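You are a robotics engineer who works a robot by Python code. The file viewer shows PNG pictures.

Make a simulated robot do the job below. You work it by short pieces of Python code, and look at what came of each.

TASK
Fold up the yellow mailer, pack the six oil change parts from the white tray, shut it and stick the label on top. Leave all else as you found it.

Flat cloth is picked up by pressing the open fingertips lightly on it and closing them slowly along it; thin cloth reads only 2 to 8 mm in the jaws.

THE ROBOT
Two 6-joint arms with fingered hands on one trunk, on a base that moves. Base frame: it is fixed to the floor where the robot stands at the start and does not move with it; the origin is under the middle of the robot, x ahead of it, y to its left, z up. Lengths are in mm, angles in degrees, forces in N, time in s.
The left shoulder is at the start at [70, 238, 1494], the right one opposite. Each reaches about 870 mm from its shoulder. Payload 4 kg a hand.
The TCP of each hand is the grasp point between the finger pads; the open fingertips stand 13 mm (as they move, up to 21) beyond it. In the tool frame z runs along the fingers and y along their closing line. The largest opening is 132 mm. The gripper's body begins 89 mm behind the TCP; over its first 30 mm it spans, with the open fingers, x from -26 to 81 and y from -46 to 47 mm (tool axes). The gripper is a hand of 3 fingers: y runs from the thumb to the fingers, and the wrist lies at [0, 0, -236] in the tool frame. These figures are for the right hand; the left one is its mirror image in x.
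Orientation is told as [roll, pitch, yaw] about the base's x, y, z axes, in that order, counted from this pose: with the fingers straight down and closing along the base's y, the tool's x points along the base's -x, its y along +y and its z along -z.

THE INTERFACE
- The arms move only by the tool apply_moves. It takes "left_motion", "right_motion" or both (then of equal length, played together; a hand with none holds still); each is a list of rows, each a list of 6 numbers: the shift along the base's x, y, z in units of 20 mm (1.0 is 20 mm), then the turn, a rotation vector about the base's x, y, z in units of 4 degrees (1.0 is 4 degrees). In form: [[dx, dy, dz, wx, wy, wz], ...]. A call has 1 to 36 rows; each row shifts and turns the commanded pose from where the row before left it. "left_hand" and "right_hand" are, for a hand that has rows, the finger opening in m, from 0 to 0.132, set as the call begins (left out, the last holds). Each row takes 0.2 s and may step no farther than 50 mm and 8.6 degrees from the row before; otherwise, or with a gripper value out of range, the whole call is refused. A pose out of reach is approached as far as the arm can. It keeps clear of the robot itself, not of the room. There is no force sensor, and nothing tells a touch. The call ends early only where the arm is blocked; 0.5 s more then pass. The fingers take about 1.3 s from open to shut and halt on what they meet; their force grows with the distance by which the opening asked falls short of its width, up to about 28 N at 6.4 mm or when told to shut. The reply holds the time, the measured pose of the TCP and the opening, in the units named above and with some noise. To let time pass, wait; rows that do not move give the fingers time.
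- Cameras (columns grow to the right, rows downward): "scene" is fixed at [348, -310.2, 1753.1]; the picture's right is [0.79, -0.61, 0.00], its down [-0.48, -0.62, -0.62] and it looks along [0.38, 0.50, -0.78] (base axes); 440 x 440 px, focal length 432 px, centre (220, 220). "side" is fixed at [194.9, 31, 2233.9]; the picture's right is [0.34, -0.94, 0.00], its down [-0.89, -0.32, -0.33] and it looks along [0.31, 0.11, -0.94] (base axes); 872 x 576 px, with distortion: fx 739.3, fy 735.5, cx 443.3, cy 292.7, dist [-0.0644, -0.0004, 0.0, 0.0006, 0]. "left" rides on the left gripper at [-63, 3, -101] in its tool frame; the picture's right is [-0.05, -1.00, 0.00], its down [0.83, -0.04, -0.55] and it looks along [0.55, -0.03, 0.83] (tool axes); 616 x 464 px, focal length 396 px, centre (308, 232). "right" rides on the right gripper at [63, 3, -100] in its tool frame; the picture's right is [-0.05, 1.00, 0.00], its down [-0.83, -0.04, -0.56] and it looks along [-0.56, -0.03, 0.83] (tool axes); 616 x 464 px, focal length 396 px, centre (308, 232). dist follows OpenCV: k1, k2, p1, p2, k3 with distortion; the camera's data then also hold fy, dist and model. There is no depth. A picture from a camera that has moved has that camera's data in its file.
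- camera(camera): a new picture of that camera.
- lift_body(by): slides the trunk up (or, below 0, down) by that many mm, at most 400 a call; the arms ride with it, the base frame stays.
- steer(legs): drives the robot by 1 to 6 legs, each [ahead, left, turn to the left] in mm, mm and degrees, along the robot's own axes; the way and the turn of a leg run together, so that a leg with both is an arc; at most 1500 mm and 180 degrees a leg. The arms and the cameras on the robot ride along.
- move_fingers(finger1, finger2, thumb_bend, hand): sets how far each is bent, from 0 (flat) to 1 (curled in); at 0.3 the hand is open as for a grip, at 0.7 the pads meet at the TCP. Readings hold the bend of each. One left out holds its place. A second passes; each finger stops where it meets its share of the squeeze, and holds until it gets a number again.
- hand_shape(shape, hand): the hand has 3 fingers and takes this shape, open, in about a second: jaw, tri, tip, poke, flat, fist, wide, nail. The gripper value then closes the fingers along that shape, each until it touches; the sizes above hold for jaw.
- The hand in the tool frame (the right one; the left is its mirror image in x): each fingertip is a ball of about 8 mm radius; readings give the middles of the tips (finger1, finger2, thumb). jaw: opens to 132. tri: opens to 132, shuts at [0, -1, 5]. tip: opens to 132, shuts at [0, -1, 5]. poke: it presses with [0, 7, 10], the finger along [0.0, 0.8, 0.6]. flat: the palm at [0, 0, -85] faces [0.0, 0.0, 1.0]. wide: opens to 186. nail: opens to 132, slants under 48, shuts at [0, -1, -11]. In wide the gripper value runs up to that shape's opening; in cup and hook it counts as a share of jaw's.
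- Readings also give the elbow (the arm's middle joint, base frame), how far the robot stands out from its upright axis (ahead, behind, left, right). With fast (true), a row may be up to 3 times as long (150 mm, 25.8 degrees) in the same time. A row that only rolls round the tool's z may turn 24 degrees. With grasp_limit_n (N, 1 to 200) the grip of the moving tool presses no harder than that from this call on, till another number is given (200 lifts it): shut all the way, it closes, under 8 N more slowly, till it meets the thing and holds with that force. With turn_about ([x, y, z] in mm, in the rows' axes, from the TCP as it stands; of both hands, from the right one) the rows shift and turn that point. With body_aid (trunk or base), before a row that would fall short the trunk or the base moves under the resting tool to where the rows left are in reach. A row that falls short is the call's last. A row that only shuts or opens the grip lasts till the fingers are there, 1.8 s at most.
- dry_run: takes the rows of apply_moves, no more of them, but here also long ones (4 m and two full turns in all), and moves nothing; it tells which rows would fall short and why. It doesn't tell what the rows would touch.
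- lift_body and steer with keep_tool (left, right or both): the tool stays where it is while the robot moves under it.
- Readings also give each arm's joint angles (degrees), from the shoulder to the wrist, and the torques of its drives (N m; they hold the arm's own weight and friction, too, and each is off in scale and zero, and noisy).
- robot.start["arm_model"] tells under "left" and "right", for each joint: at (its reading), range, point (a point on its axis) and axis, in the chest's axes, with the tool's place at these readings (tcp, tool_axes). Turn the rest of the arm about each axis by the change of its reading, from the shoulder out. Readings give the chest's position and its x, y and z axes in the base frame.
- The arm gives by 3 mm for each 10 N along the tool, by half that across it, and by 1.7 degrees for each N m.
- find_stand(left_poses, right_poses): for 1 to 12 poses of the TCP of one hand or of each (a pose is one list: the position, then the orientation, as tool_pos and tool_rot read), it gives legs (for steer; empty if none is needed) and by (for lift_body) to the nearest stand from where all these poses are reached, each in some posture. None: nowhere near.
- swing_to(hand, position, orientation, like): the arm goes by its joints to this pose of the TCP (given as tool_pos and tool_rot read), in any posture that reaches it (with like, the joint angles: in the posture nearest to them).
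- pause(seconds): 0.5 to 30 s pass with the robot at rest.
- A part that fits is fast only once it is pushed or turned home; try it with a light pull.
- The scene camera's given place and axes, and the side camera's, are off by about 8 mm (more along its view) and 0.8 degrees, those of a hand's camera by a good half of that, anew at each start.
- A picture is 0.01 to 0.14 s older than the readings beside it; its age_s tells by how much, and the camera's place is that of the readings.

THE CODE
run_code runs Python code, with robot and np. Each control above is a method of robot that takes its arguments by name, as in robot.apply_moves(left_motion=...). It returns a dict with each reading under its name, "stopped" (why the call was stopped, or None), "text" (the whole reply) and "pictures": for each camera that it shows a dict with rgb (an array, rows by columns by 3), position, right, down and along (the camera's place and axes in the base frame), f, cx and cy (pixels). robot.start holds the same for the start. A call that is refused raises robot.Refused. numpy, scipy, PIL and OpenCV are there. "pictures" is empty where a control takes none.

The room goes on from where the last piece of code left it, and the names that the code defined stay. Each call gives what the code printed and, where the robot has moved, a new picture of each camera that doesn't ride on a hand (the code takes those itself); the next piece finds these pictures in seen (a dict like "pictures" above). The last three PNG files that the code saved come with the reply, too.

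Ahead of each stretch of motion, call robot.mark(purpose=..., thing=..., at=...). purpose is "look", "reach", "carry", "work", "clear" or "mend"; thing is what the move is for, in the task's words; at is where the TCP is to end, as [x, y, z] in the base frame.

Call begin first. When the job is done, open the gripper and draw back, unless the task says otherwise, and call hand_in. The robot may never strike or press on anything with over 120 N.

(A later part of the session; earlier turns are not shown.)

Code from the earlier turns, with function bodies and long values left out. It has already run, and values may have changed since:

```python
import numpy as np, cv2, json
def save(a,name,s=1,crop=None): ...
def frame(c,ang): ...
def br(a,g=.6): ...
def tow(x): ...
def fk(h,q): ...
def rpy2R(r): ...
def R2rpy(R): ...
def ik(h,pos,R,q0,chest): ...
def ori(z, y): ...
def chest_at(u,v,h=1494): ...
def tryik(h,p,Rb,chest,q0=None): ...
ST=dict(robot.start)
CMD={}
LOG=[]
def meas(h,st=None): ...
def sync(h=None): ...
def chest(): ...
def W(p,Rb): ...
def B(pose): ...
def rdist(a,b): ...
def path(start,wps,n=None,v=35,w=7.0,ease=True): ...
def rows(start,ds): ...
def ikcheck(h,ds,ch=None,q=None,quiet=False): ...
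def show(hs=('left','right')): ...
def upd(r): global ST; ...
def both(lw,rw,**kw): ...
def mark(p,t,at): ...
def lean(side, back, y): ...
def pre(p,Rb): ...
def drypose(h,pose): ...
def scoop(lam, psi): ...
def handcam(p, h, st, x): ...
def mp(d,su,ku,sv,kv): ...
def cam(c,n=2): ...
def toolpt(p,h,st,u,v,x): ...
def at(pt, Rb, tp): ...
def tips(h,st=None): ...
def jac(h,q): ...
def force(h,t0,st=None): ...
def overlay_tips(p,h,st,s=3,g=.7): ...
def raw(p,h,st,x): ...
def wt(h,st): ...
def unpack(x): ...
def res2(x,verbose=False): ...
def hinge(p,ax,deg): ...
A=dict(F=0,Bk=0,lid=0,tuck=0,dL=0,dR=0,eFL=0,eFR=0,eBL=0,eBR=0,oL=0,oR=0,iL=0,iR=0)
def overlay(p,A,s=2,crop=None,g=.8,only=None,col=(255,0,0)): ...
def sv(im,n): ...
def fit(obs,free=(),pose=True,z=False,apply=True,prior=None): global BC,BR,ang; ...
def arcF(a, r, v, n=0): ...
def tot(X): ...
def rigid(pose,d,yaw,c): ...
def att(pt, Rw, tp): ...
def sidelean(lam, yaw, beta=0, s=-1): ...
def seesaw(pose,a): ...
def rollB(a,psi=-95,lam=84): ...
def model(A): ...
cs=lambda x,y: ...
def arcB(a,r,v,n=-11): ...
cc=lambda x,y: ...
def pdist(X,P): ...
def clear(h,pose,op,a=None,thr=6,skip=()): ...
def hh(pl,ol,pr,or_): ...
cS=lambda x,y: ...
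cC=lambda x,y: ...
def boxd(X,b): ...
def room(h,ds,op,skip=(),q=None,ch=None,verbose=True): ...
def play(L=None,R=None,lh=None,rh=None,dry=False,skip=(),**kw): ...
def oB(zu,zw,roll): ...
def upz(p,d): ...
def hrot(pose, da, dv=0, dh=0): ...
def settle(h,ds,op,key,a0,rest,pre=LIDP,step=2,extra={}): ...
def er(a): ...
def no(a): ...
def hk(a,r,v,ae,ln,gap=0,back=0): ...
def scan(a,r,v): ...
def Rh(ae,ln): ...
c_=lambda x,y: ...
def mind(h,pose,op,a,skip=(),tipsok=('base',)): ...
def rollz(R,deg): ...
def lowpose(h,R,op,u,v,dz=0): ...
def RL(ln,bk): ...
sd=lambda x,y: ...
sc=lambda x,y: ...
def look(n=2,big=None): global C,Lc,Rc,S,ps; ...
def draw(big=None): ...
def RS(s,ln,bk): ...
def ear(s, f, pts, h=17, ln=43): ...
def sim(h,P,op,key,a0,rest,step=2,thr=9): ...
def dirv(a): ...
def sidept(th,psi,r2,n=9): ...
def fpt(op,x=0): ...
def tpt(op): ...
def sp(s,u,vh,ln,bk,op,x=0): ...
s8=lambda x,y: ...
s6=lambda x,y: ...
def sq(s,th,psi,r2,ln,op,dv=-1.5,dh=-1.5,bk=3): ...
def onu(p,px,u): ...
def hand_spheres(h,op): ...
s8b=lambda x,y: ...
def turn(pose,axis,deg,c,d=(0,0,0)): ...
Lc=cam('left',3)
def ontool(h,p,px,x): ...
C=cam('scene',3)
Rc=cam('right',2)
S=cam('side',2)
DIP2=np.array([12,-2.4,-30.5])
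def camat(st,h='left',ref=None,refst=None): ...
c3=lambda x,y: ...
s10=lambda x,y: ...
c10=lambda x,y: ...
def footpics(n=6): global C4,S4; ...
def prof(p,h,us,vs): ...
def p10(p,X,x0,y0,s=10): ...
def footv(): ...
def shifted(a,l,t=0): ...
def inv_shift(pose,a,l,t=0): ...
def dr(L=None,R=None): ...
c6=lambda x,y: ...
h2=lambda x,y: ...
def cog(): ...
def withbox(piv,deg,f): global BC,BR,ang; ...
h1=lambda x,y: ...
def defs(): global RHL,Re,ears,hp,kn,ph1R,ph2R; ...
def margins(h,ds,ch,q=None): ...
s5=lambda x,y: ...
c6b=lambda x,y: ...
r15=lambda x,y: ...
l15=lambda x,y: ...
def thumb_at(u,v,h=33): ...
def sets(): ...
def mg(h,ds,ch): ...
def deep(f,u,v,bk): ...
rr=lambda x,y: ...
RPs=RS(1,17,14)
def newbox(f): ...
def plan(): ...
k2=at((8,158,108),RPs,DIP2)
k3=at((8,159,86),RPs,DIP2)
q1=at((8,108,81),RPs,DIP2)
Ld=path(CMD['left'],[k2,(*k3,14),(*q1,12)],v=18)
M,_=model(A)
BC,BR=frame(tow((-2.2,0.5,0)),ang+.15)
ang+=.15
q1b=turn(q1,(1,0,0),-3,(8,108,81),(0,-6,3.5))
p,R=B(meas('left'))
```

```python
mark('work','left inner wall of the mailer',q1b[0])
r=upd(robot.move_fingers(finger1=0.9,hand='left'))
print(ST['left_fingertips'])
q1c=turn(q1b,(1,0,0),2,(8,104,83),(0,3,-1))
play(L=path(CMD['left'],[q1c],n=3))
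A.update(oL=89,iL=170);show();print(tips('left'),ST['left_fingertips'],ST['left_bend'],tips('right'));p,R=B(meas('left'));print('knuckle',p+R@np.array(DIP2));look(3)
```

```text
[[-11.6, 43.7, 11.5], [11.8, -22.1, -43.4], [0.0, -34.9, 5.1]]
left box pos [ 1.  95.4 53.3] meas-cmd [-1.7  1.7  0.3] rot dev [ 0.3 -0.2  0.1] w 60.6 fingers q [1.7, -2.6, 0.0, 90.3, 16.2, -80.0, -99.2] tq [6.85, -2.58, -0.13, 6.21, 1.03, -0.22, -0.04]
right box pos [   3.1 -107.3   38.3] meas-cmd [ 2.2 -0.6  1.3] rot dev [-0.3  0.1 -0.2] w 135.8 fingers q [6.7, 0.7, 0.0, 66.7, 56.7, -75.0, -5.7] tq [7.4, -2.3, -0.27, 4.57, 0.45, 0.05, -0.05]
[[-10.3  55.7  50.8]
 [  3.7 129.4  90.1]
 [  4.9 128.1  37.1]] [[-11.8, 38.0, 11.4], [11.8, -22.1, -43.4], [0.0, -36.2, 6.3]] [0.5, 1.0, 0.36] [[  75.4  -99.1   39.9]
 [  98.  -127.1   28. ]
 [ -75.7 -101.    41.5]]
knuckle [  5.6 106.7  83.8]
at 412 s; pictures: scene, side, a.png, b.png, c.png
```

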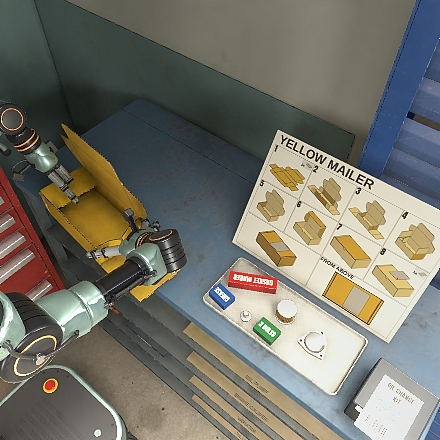

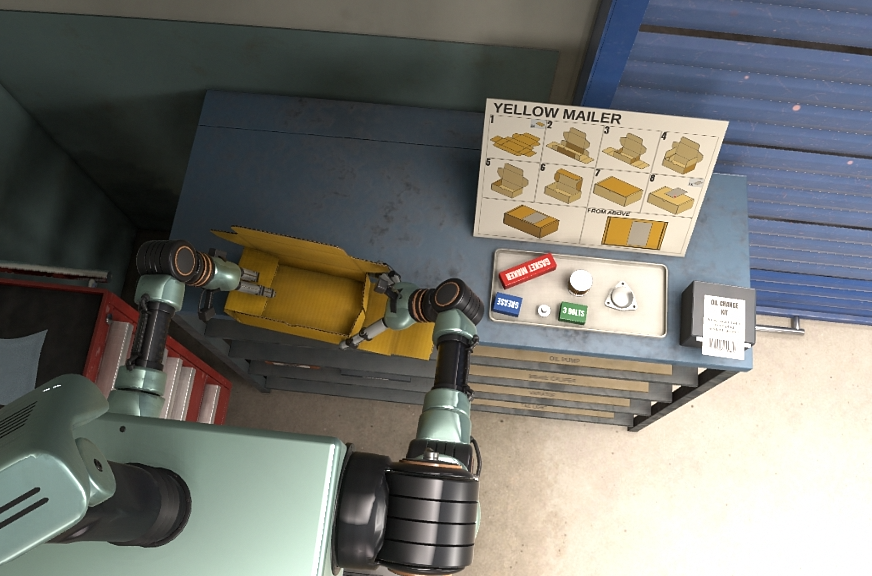

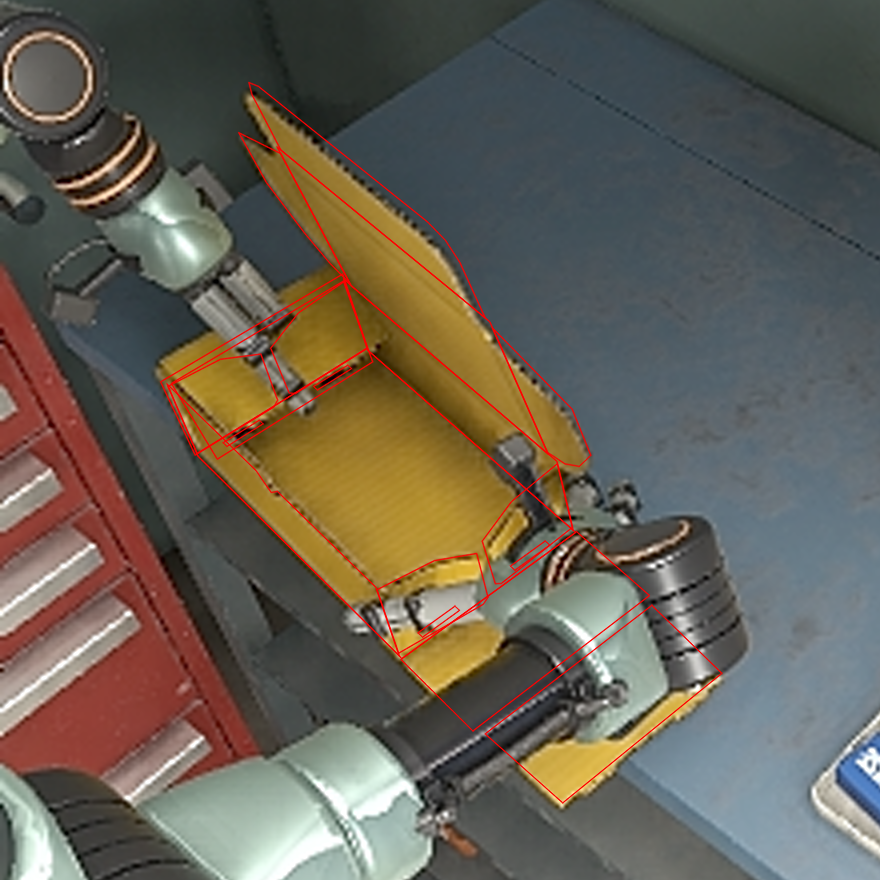

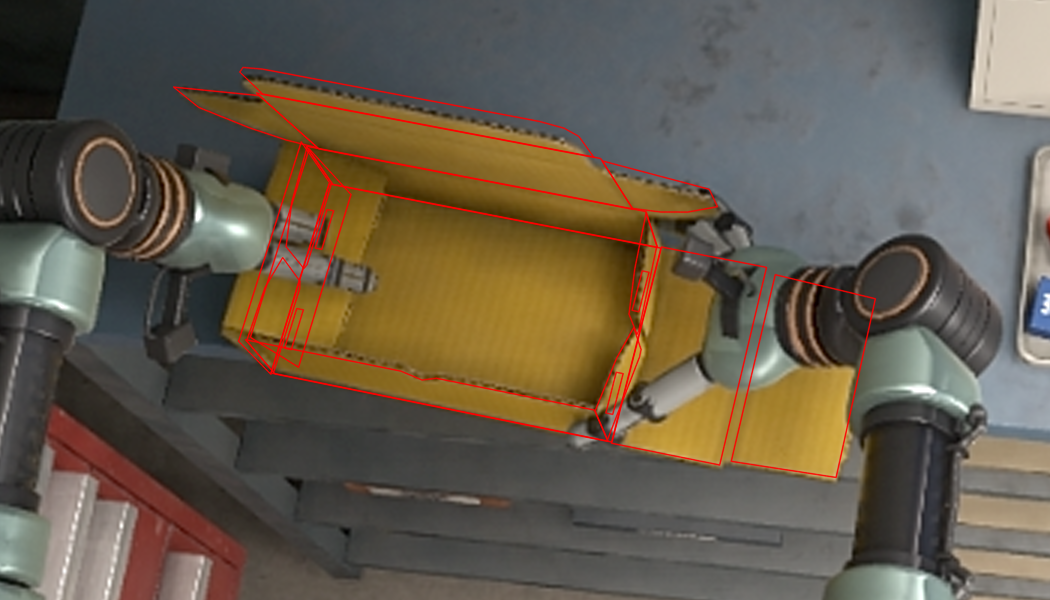

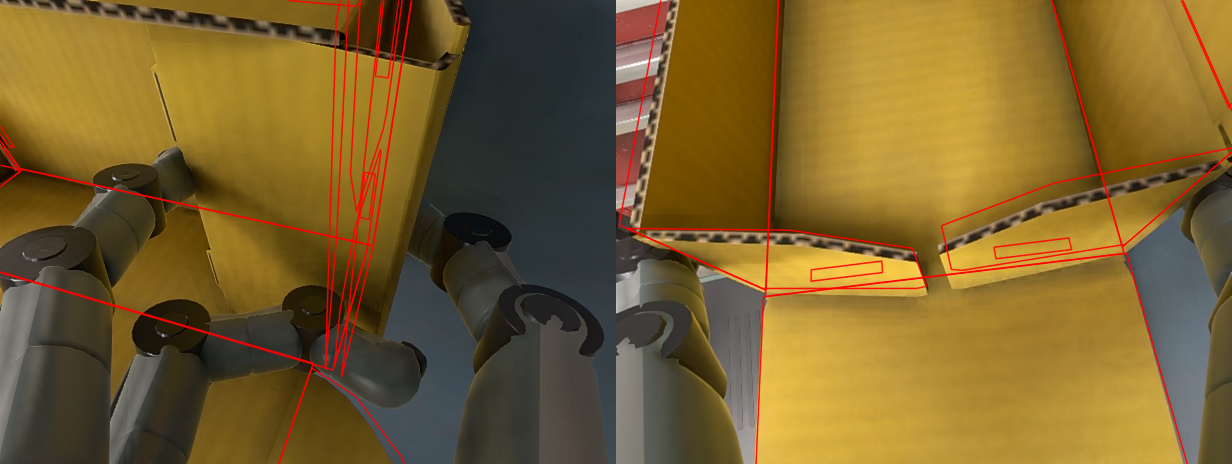

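```python
TH=(4,123,39)
q1d=turn(q1c,(1,0,0),-16,TH,(0,-2,1))
p,R=B(q1d);print('knuckle',p+R@np.array(DIP2),'thumb',p+R@np.array((0,-31,4)),[ (p+R@np.array((-12,y,z))).round() for y,z in((67,6),(44,11.5),(38,11.4),(23,9),(8,5))],margins('left',[q1d],chest()))
Ld=[turn(q1c,(1,0,0),-16*s,TH,(0,-2*s,s)) for s in(.25,.65,1)]
if play(L=Ld,dry=True):
    mark('mend','left inner wall of the mailer',q1d[0])
    r=upd(robot.move_fingers(finger1=0.36,hand='left'));print(ST['left_fingertips'])
    play(L=Ld)
    A.update(oL=86,iL=108);show(('left',));print(tips('left'),ST['left_fingertips']);look(2)
```

```text
knuckle [  7.5 116.2  87.6] thumb [  5.8 120.5  41.4] [array([-12.,  37.,  90.]), array([-9., 53., 73.]), array([-9., 58., 70.]), array([-8., 72., 64.]), array([-8., 86., 59.])] [np.float64(15.9)]
left room {}
left rows 3 ik err 0.0 margin 9 maxstep 10 end q [   4.    7.    0.   83.   42.  -78. -101.] []
every row is in reach

[[-12.2, 64.2, 8.9], [11.8, -22.1, -43.4], [0.5, -38.1, 5.0]]
left box pos [ 0.8 99.4 62.2] meas-cmd [-2.   2.6  0.7] rot dev [-0.   0.2  0.2] w 88.2 fingers q [3.5, 7.0, 0.0, 84.2, 42.3, -78.5, -100.8] tq [8.06, -0.25, -0.11, 6.55, 1.33, -0.18, -0.05]
[[-12.3  41.6  85.1]
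 [  3.6 142.3  87.9]
 [  4.4 128.8  35.4]] [[-11.8, 61.6, 9.9], [11.8, -22.1, -43.4], [-0.4, -39.4, 6.5]]
at 414 s; pictures: scene, side, a.png, b.png, c.png
```

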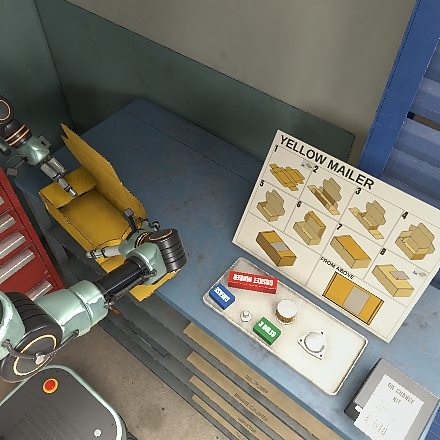

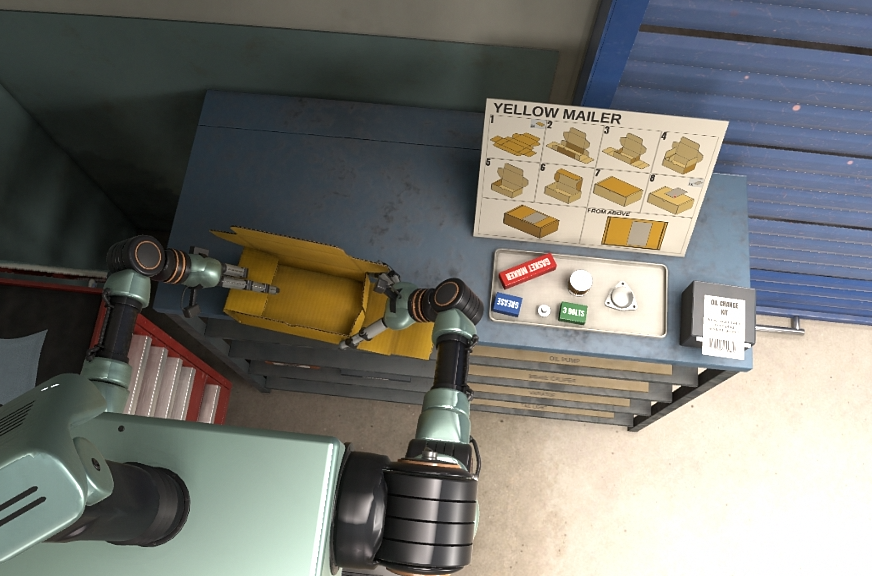

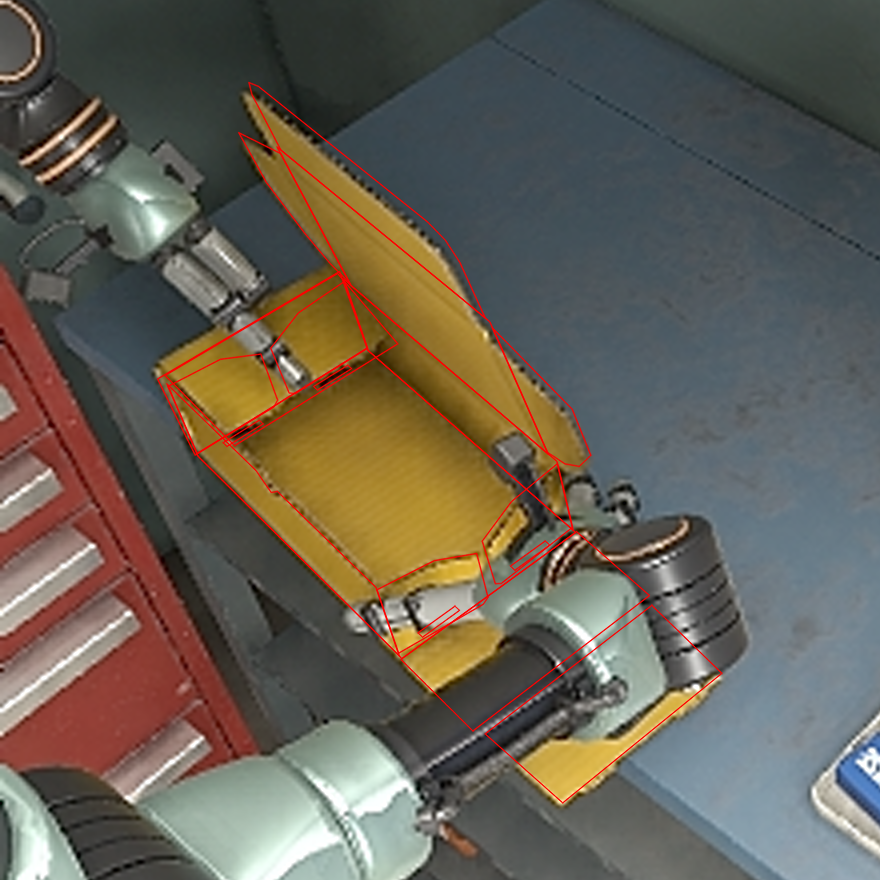

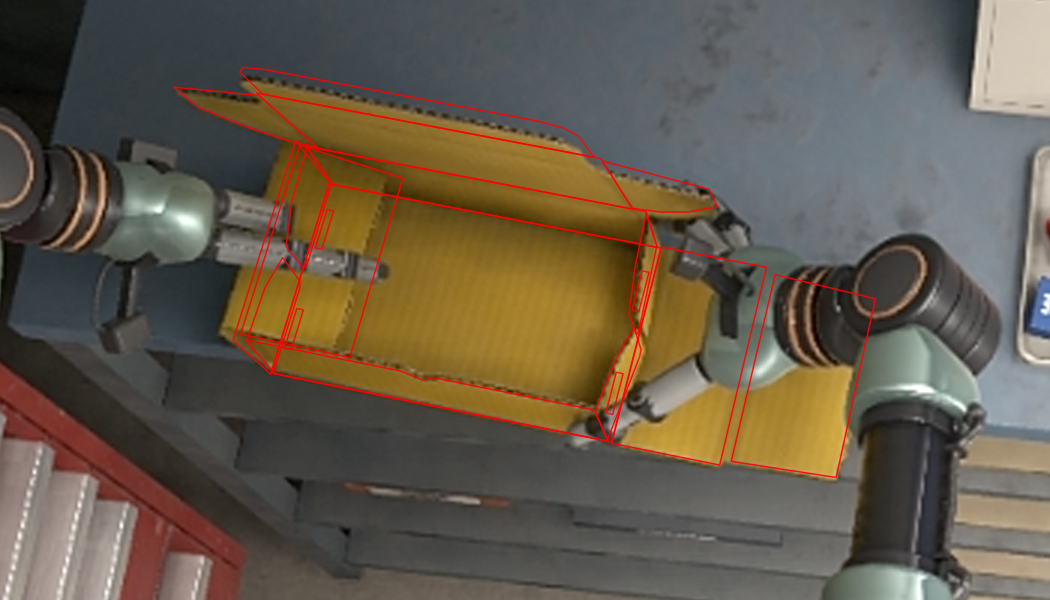

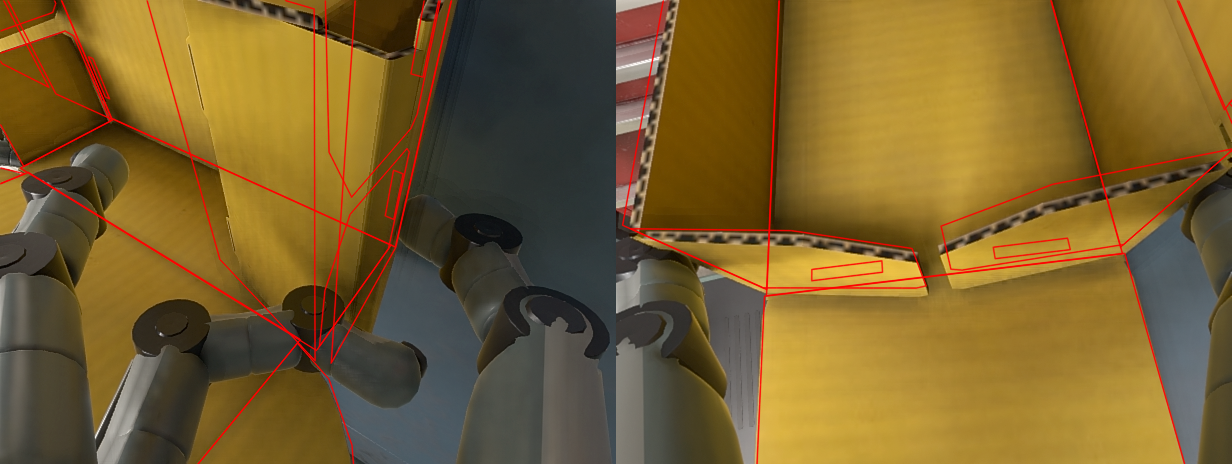

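```python
for i,l in enumerate(LOG):
    if l.get('left_shape')=='fingers':
        print(i,round(l['time_s'],1),np.round(l['left_fingertips'][0][1:]),np.round(l['left_fingertips'][2][1:]),l['left_bend'],np.round(l['left_tool_pos']),np.round(l['left_joint torques'],1)[[0,1,3,4]],l['text'][:0])
print(LOG[-2]['text'][:900])
```

```text
88 262.3 [43.  5.] [-44.   3.] [0.49, 0.84, 0.49] [500. 528. 994.] [ 2.3 -1.1  6.4  0.2] 
89 263.3 [43.  5.] [-44.   3.] [0.49, 0.99, 0.36] [500. 528. 994.] [ 2.4 -1.3  6.4  0.2] 
90 264.4 [43.  5.] [-44.   3.] [0.49, 1.0, 0.35] [512. 520. 939.] [ 1.9 -1.   6.8  0.2] 
91 265.7 [ 1. -5.] [-33.   1.] [0.75, 1.0, 0.42] [512. 520. 940.] [ 2.4 -1.2  6.4 -0.1] 
92 266.6 [ 0. -5.] [-30.   0.] [0.76, 1.0, 0.44] [512. 520. 940.] [ 2.1 -1.9  6.5  0.4] 
93 267.6 [-1. -7.] [-29.  -1.] [0.77, 1.0, 0.45] [513. 521. 932.] [-1.6 -0.6  1.4 -0.5] 
94 268.5 [-3. -8.] [-29.  -1.] [0.78, 1.0, 0.45] [514. 519. 930.] [-3.3  0.6 -2.4 -1.3] 
95 270.1 [31.  4.] [-46.   4.] [0.56, 1.0, 0.37] [514. 520. 928.] [-2.6  0.6 -1.  -0.7] 
96 271.8 [33.  5.] [-45.   2.] [0.55, 0.99, 0.38] [511. 519. 943.] [ 2.5 -0.9  6.1  0.3] 
97 272.7 [33.  5.] [-46.   1.] [0.55, 1.0, 0.38] [511. 525. 932.] [ 2.4 -1.5  6.   0.1] 
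98 273.9 [ 6. -2.] [-26.   0.] [0.73, 0.99, 0.44] [511. 525. 932.] [ 1.2 -2.   5.8  0.4] 
99 274.5 [ 6. -2.] [-26.   2.] [0.73, 0.99, 0.44] [512. 525. 933.] [ 1.3 -2.2  5.3  0.5] 
100 275.7 [ 2. -3.] [-23.  -1.] [0.75, 1.0, 0.59] [513. 525. 932.] [ 1.2 -2.2  6.2  1.2] 
101 277.0 [ 2. -4.] [-20.  -1.] [0.75, 1.0, 0.59] [512. 526. 928.] [-4.3 -1.5 -2.7 -0.4] 
102 277.9 [ 2. -4.] [-22.  -1.] [0.75, 1.0, 0.59] [511. 525. 929.] [-0.1 -2.7  3.4  0.7] 
103 279.2 [ 5. -2.] [-18.   2.] [0.73, 1.0, 0.41] [511. 526. 930.] [-1.1 -4.4  2.2  1.4] 
104 280.0 [ 5. -3.] [-18.   2.] [0.73, 1.0, 0.41] [510. 528. 931.] [ 0.8 -1.1  4.6  0.4] 
105 281.3 [23.  1.] [-30.   0.] [0.62, 1.0, 0.43] [510. 529. 931.] [ 0.6 -1.3  5.1  0.4] 
106 283.3 [22.  3.] [-30.   0.] [0.62, 0.98, 0.43] [510. 524. 924.] [ 2.3 -1.4  5.5 -0.2] 
107 285.4 [23.  2.] [-30.   0.] [0.62, 1.0, 0.43] [511. 526. 922.] [ 1.7 -1.8  5.   0. ] 
108 287.7 [22.  2.] [-30.   0.] [0.62, 1.0, 0.43] [511. 525. 923.] [ 1.5 -1.7  6.1  0.2] 
109 288.5 [23.  3.] [-30.   0.] [0.62, 1.0, 0.43] [511. 525. 922.] [ 1.6 -2.   6.6  0.2] 
110 290.2 [21.  5.] [-30.   0.] [0.62, 1.0, 0.43] [494. 523. 992.] [ 1.4 -0.5  6.2  0.4] 
137 371.2 [41.  5.] [-74.   4.] [0.5, 0.79, 0.34] [ 501.  520. 1005.] [ 7.  -0.5  6.4  0.3] 
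138 373.2 [41.  5.] [-84.   0.] [0.5, 1.0, 0.26] [ 501.  520. 1005.] [ 7.  -0.4  6.4  0.3] 
139 374.5 [69.  6.] [-84.   0.] [0.33, 1.0, 0.26] [ 501.  520. 1005.] [ 7.  -0.3  6.5  0.3] 
140 376.2 [71.  6.] [-84.   0.] [0.32, 1.0, 0.27] [510. 518. 942.] [ 7.2 -1.3  6.6  0.2] 
141 377.1 [71.  6.] [-54.  11.] [0.32, 1.0, 0.31] [510. 518. 942.] [ 7.  -1.2  6.2  0.5] 
142 377.8 [71.  6.] [-51.  10.] [0.32, 1.0, 0.32] [510. 518. 942.] [ 7.  -1.2  6.4  0.4] 
143 378.7 [71.  6.] [-44.  13.] [0.32, 1.0, 0.32] [504. 519. 939.] [ 6.5 -1.2  6.   0.5] 
144 379.9 [71.  6.] [-56.   7.] [0.32, 1.0, 0.33] [503. 519. 939.] [ 7.1 -0.9  6.6  0.3] 
145 381.3 [71.  6.] [-56.   7.] [0.32, 1.0, 0.33] [498. 560. 942.] [7.2 0.4 6.5 0.2] 
146 382.6 [71.  6.] [-37.   7.] [0.32, 1.0, 0.35] [498. 560. 942.] [7.  0.6 6.5 0.2] 
147 383.9 [71.  6.] [-28.   2.] [0.32, 1.0, 0.37] [498. 560. 941.] [7.1 0.8 6.7 0.3] 
148 385.4 [71.  6.] [-20.  -7.] [0.32, 1.0, 0.56] [498. 560. 941.] [6.5 0.5 6.8 0.3] 
149 386.9 [68.  6.] [-19. -11.] [0.34, 1.0, 0.55] [498. 560. 942.] [7.1 0.9 6.4 0.3] 
150 388.2 [93. -5.] [-21.  -7.] [0.12, 1.0, 0.44] [498. 560. 941.] [6.9 0.3 6.6 0.4] 
151 389.7 [93. -5.] [-17.  -9.] [0.12, 1.0, 0.59] [498. 560. 942.] [7.  0.1 6.5 0.3] 
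152 391.6 [93. -5.] [-16.  -9.] [0.12, 1.0, 0.6] [ 475.  556. 1014.] [6.7 1.4 6.1 0.3] 
159 405.9 [67.  6.] [-25.   4.] [0.34, 0.89, 0.6] [507. 536. 993.] [7.4 0.4 6.5 0.3] 
160 408.3 [80.  3.] [-30.   5.] [0.26, 1.0, 0.36] [509. 531. 934.] [ 5.  -3.6  4.6  1.1] 
161 409.1 [80.  3.] [-31.   4.] [0.26, 1.0, 0.36] [510. 523. 935.] [ 6.8 -4.9  5.9  1.8] 
162 410.4 [44. 12.] [-35.   5.] [0.47, 1.0, 0.36] [511. 521. 937.] [ 6.1 -3.2  5.8  1.2] 
163 411.8 [38. 11.] [-36.   6.] [0.5, 1.0, 0.36] [510. 524. 936.] [ 6.8 -2.6  6.2  1. ] 
164 412.7 [64.  9.] [-38.   5.] [0.35, 1.0, 0.36] [510. 524. 936.] [ 7.4 -1.1  6.   0.7] 
165 413.7 [62. 10.] [-39.   6.] [0.36, 1.0, 0.35] [509. 528. 945.] [ 8.1 -0.2  6.6  1.3] 
time_s: 412.7
left_tool_pos: [509.9, 523.7, 935.7]
left_tool_rot: [17.6, 14.2, -171.8]
left_width: 88.2
left_shape: fingers
left_bend: [0.35, 1.0, 0.36]
left_fingertips: [[-12.2, 64.2, 8.9], [11.8, -22.1, -43.4], [0.5, -38.1, 5.0]]
left_joint angles: [1.8, -2.2, 0.0, 90.0, 17.0, -80.0, -99.4]
left_joint torques: [7.43, -1.12, -0.13, 6.0, 0.7, -0.03, -0.01]
left_elbow: [136.9, 510.2, 1176.5]
right_tool_pos: [540.5, 323.3, 920.9]
right_tool_rot: [-5.9, 53.5, -90.0]
right_width: 135.8
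right_shape: fingers
right_bend: [0.31, 0.09, 0.17]
right_fingertips: [[12.2, 71.4, 6.5], [-12.0, 96.3, -8.8], [-0.3, -79.1, 2.4]]
right_joint angles: [6.7, 0.7, 0.0, 66.7, 56.7, -75.0, -5.7]
right_joint torques: [7.61, -2.3, -0.23, 4.32, 0.4, -0.04, -0.06]
right_elbow: [276.5, 65.9, 1180.0]
trunk travel left (down, up): [-940.0, 0.0]
robot x, y, heading: [86.1, 264.5, 13.7]
stands out: [559.0, 262.0, 294.0, 3
at 414 s; pictures: none, as the robot has not moved
```

```python
q1e=turn(q1d,(1,0,0),0,TH,(0,-8,1))
play(L=path(CMD['left'],[q1e],n=2,ease=False));print(tips('left'))
mark('work','left inner wall of the mailer',q1[0])
r=upd(robot.move_fingers(finger1=0.66,hand='left'));print(tips('left'),ST['left_fingertips'])
look(2)
```

```text
[[-11.1  34.1  86.2]
 [  4.8 134.8  89.5]
 [  6.  125.1  35.9]]
[[ -8.5  71.3  65.9]
 [  4.8 134.5  89.8]
 [  6.  124.8  36.2]] [[-11.3, 18.9, 7.0], [11.8, -22.1, -43.4], [0.0, -43.0, 5.5]]
at 416 s; pictures: scene, side, a.png, b.png, c.png
```

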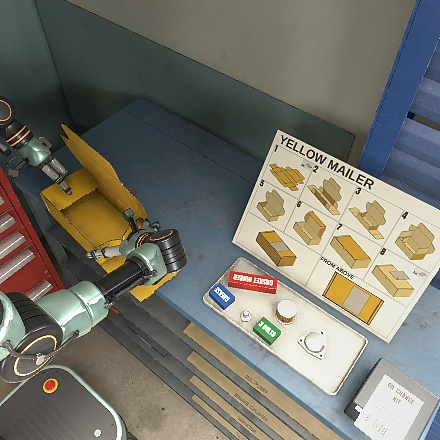

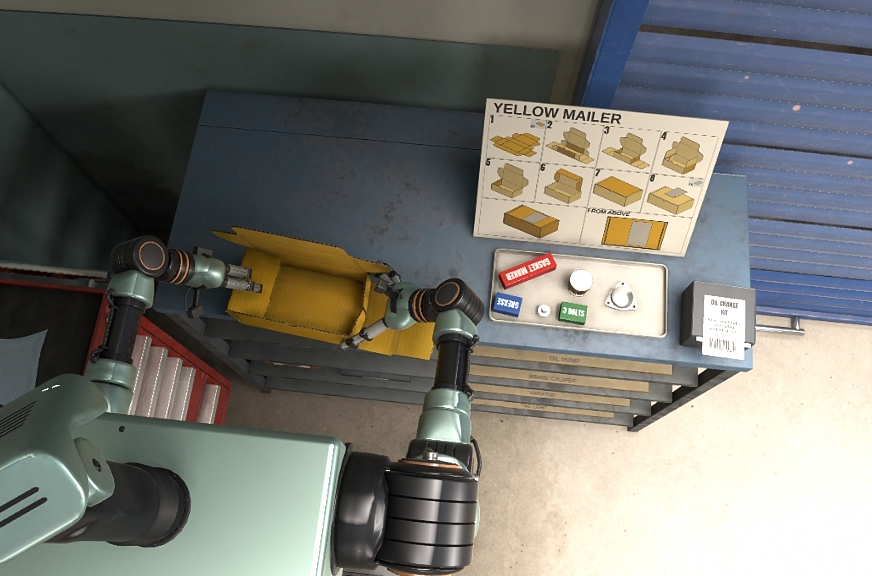

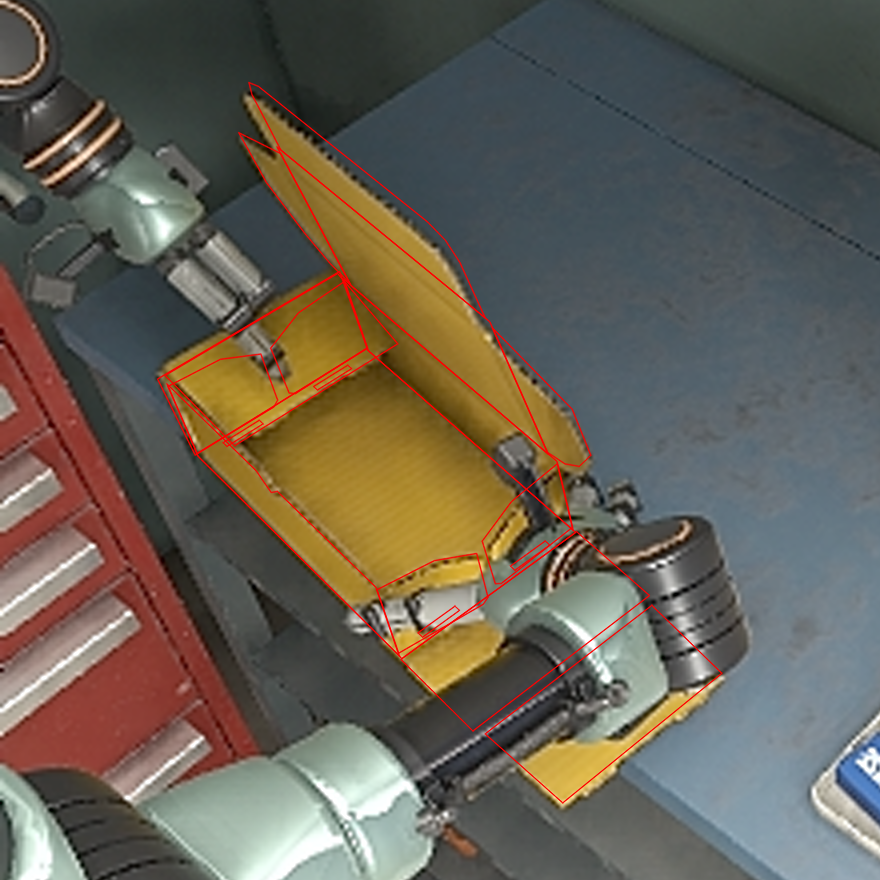

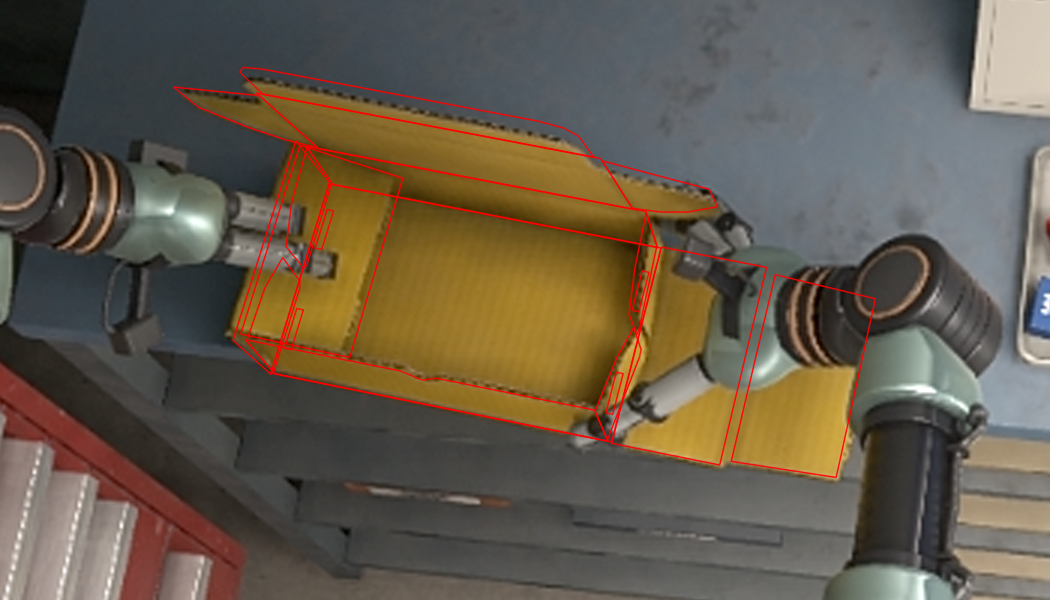

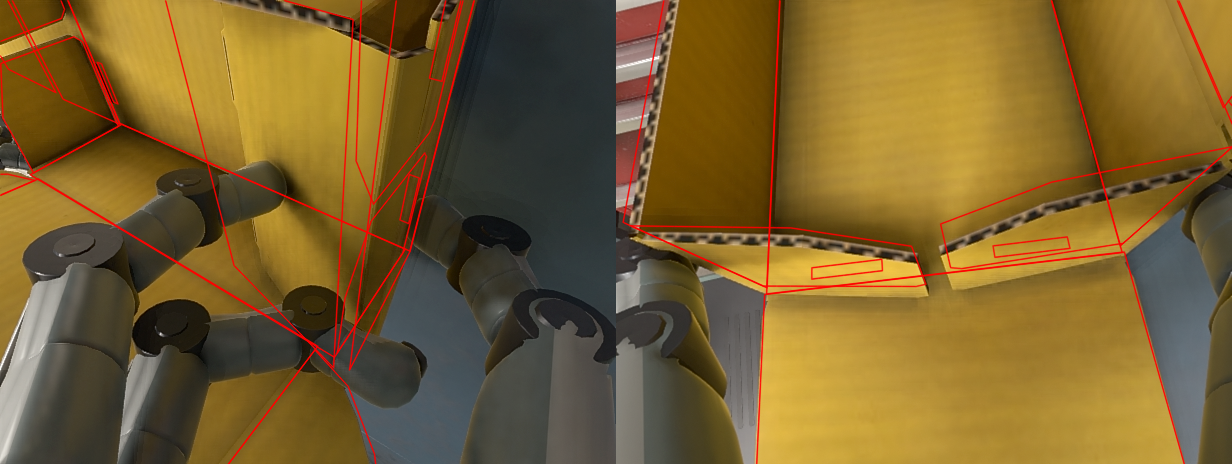

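```python
q1=at((8,107,82),RPs,DIP2)
q1f=at((8,99,83),RS(1,19,14),DIP2)
p,R=B(q1f);print('thumb',p+R@np.array((0,-43,5.5)),'f1',p+R@np.array((-11,19,7)),margins('left',[q1f],chest()))
Ld=path(CMD['left'],[q1f],n=4)
print([(B(d)[0]+B(d)[1]@np.array((0,-43,5.5))).round() for d in Ld])
if play(L=Ld,dry=True):
    play(L=Ld);print(tips('left'))
    r=upd(robot.move_fingers(finger1=0.9,thumb_bend=0.585,hand='left'));print(tips('left'),ST['left_fingertips'])
    play(L=path(CMD['left'],[q1],n=3))
    A.update(oL=89,iL=175);footpics(4);print(tips('right'))
```

```text
thumb [  7.7 126.1  34.5] f1 [-7.4 66.8 49.5] [np.float64(6.5)]
[array([  7., 123.,  35.]), array([  7., 124.,  34.]), array([  8., 126.,  34.]), array([  8., 126.,  34.])]
left room {}
left rows 4 ik err 0.0 margin 7 maxstep 8 end q [   3.   -3.    0.   88.   17.  -80. -100.] []
every row is in reach

[[ -9.5  64.3  53.8]
 [  5.  122.8  92.9]
 [  6.7 124.   39.1]]
[[ -8.1  67.8  52.7]
 [  6.6 120.4  92.1]
 [  8.2 127.1  39.2]] [[-12.3, 16.0, 6.6], [11.8, -22.1, -43.4], [0.5, -45.6, 3.2]]
left box pos [ 4.4 95.1 55.7] meas-cmd [ 1.2 -0.9  4.3] rot dev [-0.9 -0.1 -0.1] w 48.1 fingers q [2.2, -2.4, 0.0, 89.9, 16.6, -80.4, -99.3] tq [5.03, 0.43, -0.15, 4.88, -0.63, -0.12, -0.11]
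[[ -6.8  82.9  52. ]
 [  7.3 129.2  92.4]
 [  7.7 142.8  41.1]] [0.67, 1.0, 0.39] [[-11.8, 11.4, 4.5], [11.8, -22.1, -43.4], [-0.3, -50.0, 0.1]] [-0.4 -7.4  1. ]
knuckle [  9.1 106.5  86.2]
[[  86.9 -102.8   40.9]
 [  96.2 -125.5   27.2]
 [ -73.5  -98.6   39.4]]
at 419 s; pictures: scene, side, a.png, b.png, c.png
```

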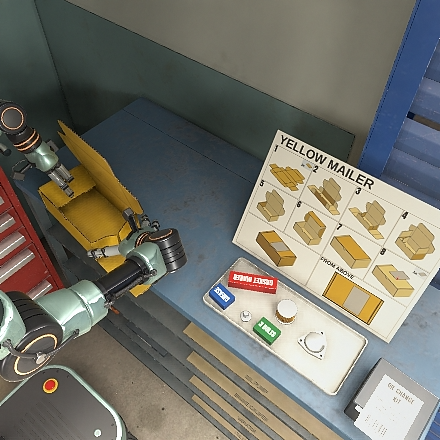

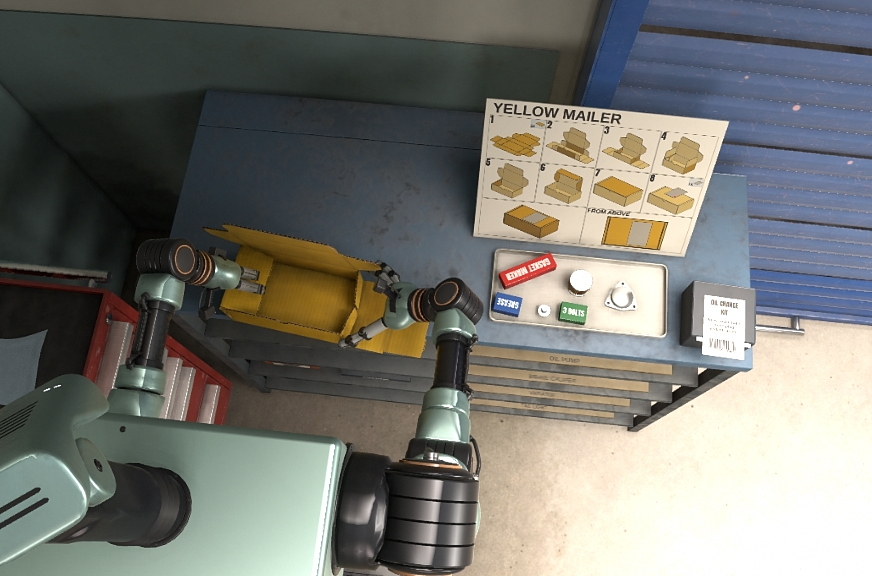

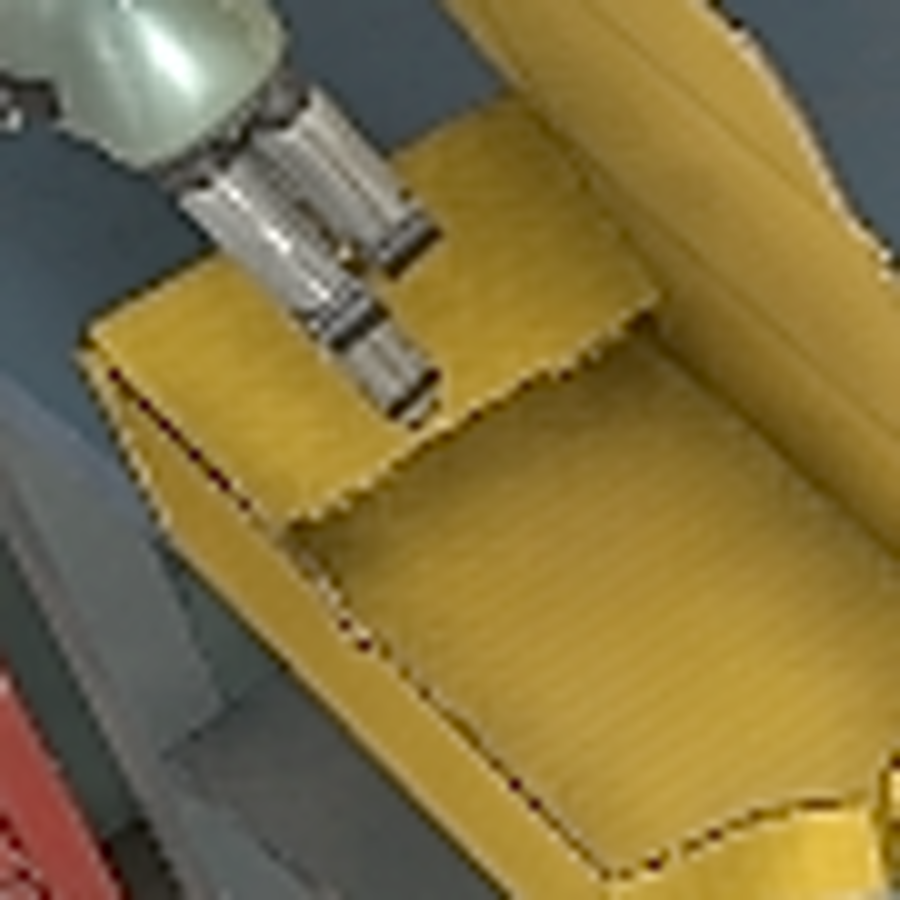

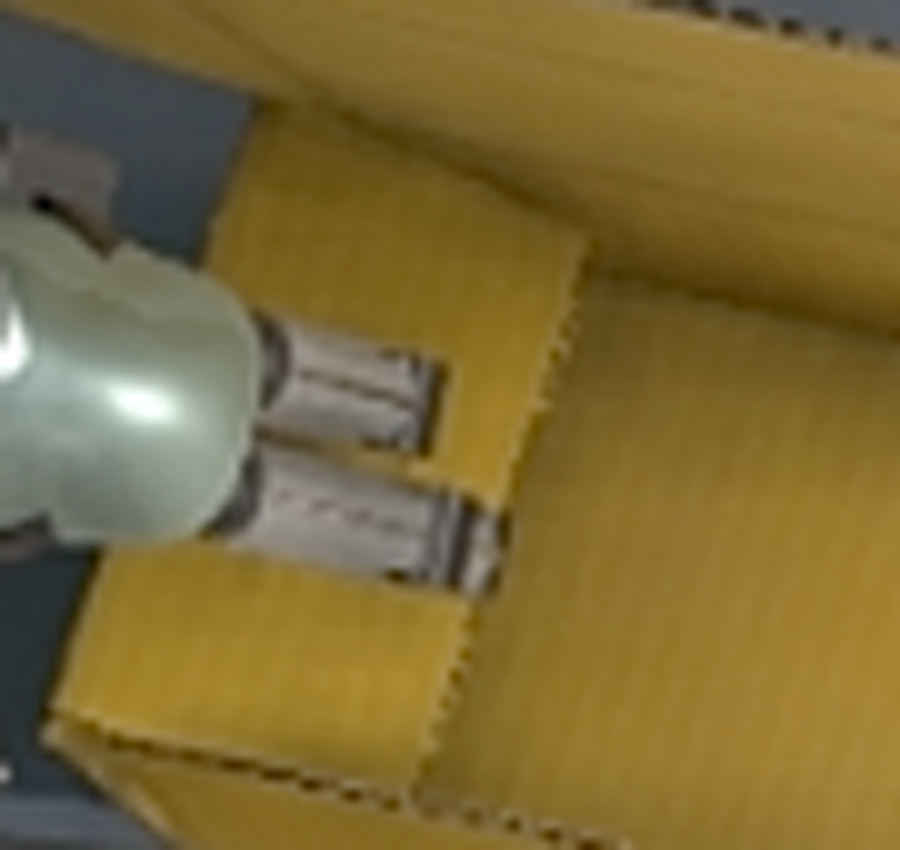

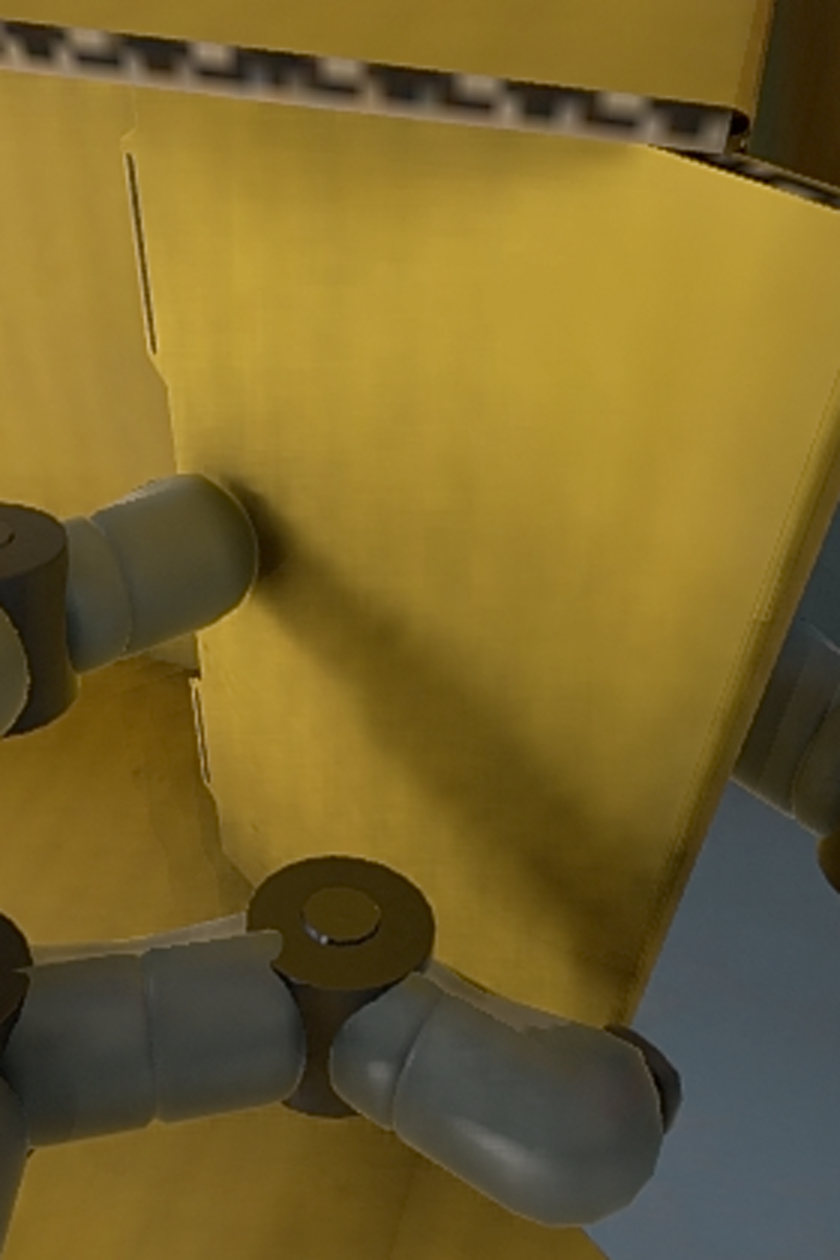

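```python
BC0,BR0,ang0=BC,BR,ang
BC,BR=frame(tow((0,12,0)),ang);A.update(oL=82,iL=125,F=88,Bk=90);show();print(tips('right'),ST['right_fingertips'],tips('left'));look(3)
```

```text
left box pos [ 4.4 83.1 55.7] meas-cmd [ 1.2 -0.9  4.3] rot dev [-0.9 -0.1 -0.1] w 48.1 fingers q [2.2, -2.4, 0.0, 89.9, 16.6, -80.4, -99.3] tq [5.03, 0.43, -0.15, 4.88, -0.63, -0.12, -0.11]
right box pos [   1.3 -118.    37.4] meas-cmd [0.4 0.8 0.4] rot dev [-0.3 -0.  -0.1] w 144.6 fingers q [6.9, 0.5, 0.0, 66.4, 56.5, -75.1, -5.8] tq [8.15, -0.06, -0.12, 5.56, 0.61, 0.18, 0.01]
[[  86.9 -114.8   40.9]
 [  96.2 -137.5   27.2]
 [ -73.5 -110.6   39.4]] [[11.6, 84.9, 1.3], [-12.0, 96.3, -8.8], [-0.2, -75.1, 4.0]] [[ -6.8  70.9  52. ]
 [  7.3 117.2  92.4]
 [  7.7 130.8  41.1]]
at 419 s; pictures: a.png, b.png, c.png
```

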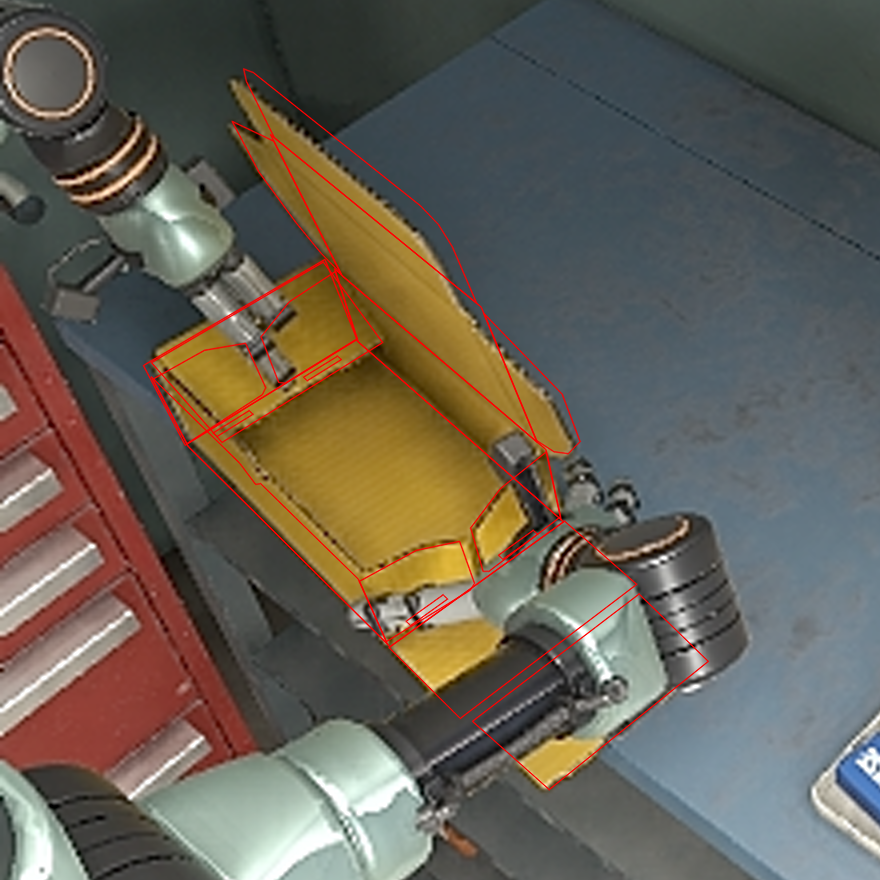

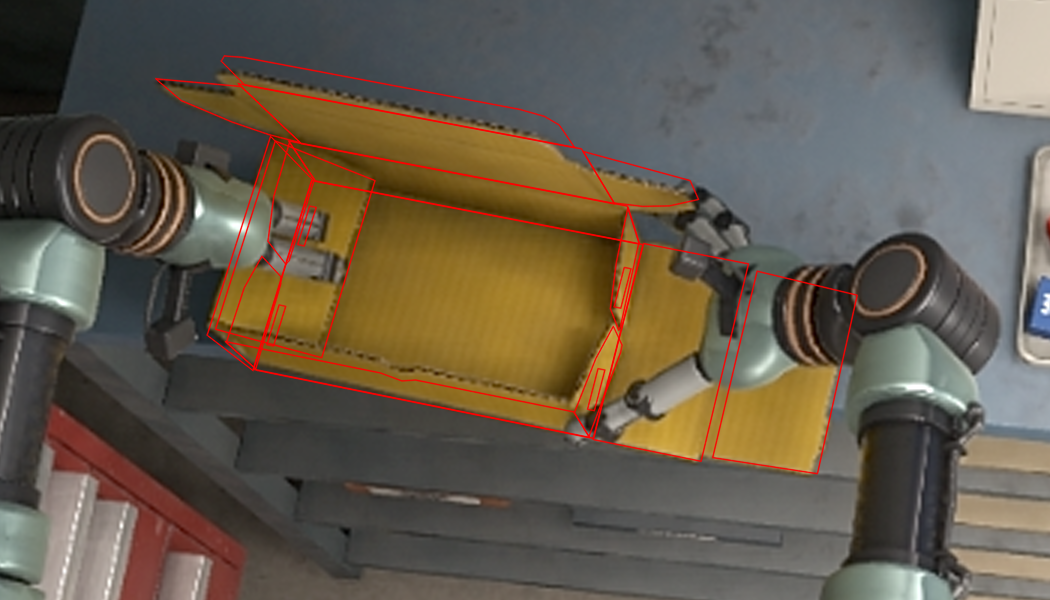

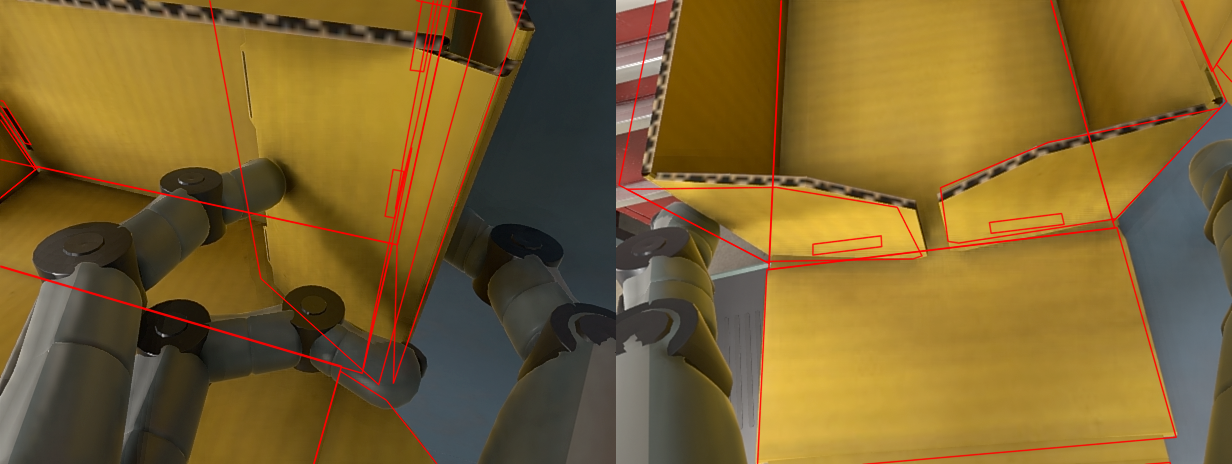

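```python
A.update(oL=79,iL=132,F=91,Bk=90.5,lid=10)
p,R=B(CMD['right']);print(p)
rc=W((1.5,-102,37),R)
print([ (B(rc)[0]+B(rc)[1]@np.array(t)).round() for t in((12,73,5),(-12,92,-6),(0,-79,3))],margins('right',[rc],chest()))
mark('mend','yellow mailer: hold front and back wall upright',rc[0])
play(R=[CMD['right']]*2+path(CMD['right'],[rc],n=3),rh=168);print(tips('right'),ST['right_fingertips'])
r=upd(robot.move_fingers(finger1=0.29,thumb_bend=0.29,hand='right'))
print(tips('right'),ST['right_fingertips'],ST['right_bend'],tips('left'),ST['left_fingertips']);look(3)
```

```text
[   0.9 -118.7   37. ]
[array([ 75., -95.,  39.]), array([  92., -119.,   25.]), array([-77., -95.,  40.])] [np.float64(8.0)]
[[  92.4 -105.2   44.2]
 [  89.2 -119.1   25.2]
 [ -92.6 -102.8   47. ]] [[11.6, 92.2, -6.1], [-12.2, 90.9, -6.1], [-0.1, -92.5, -7.6]]
[[  77.7  -95.8   39.5]
 [  89.5 -119.2   25.5]
 [ -76.2  -94.9   40.5]] [[11.9, 77.0, 4.3], [-12.2, 90.9, -6.1], [0.7, -76.5, 3.0]] [0.28, 0.14, 0.18] [[ -6.9  76.1  50.4]
 [  7.5 116.9  90.8]
 [  7.5 137.1  42. ]] [[-12.0, 6.4, 2.7], [11.8, -22.1, -43.4], [-0.2, -55.4, -4.2]]
at 423 s; pictures: scene, side, a.png, b.png, c.png
```

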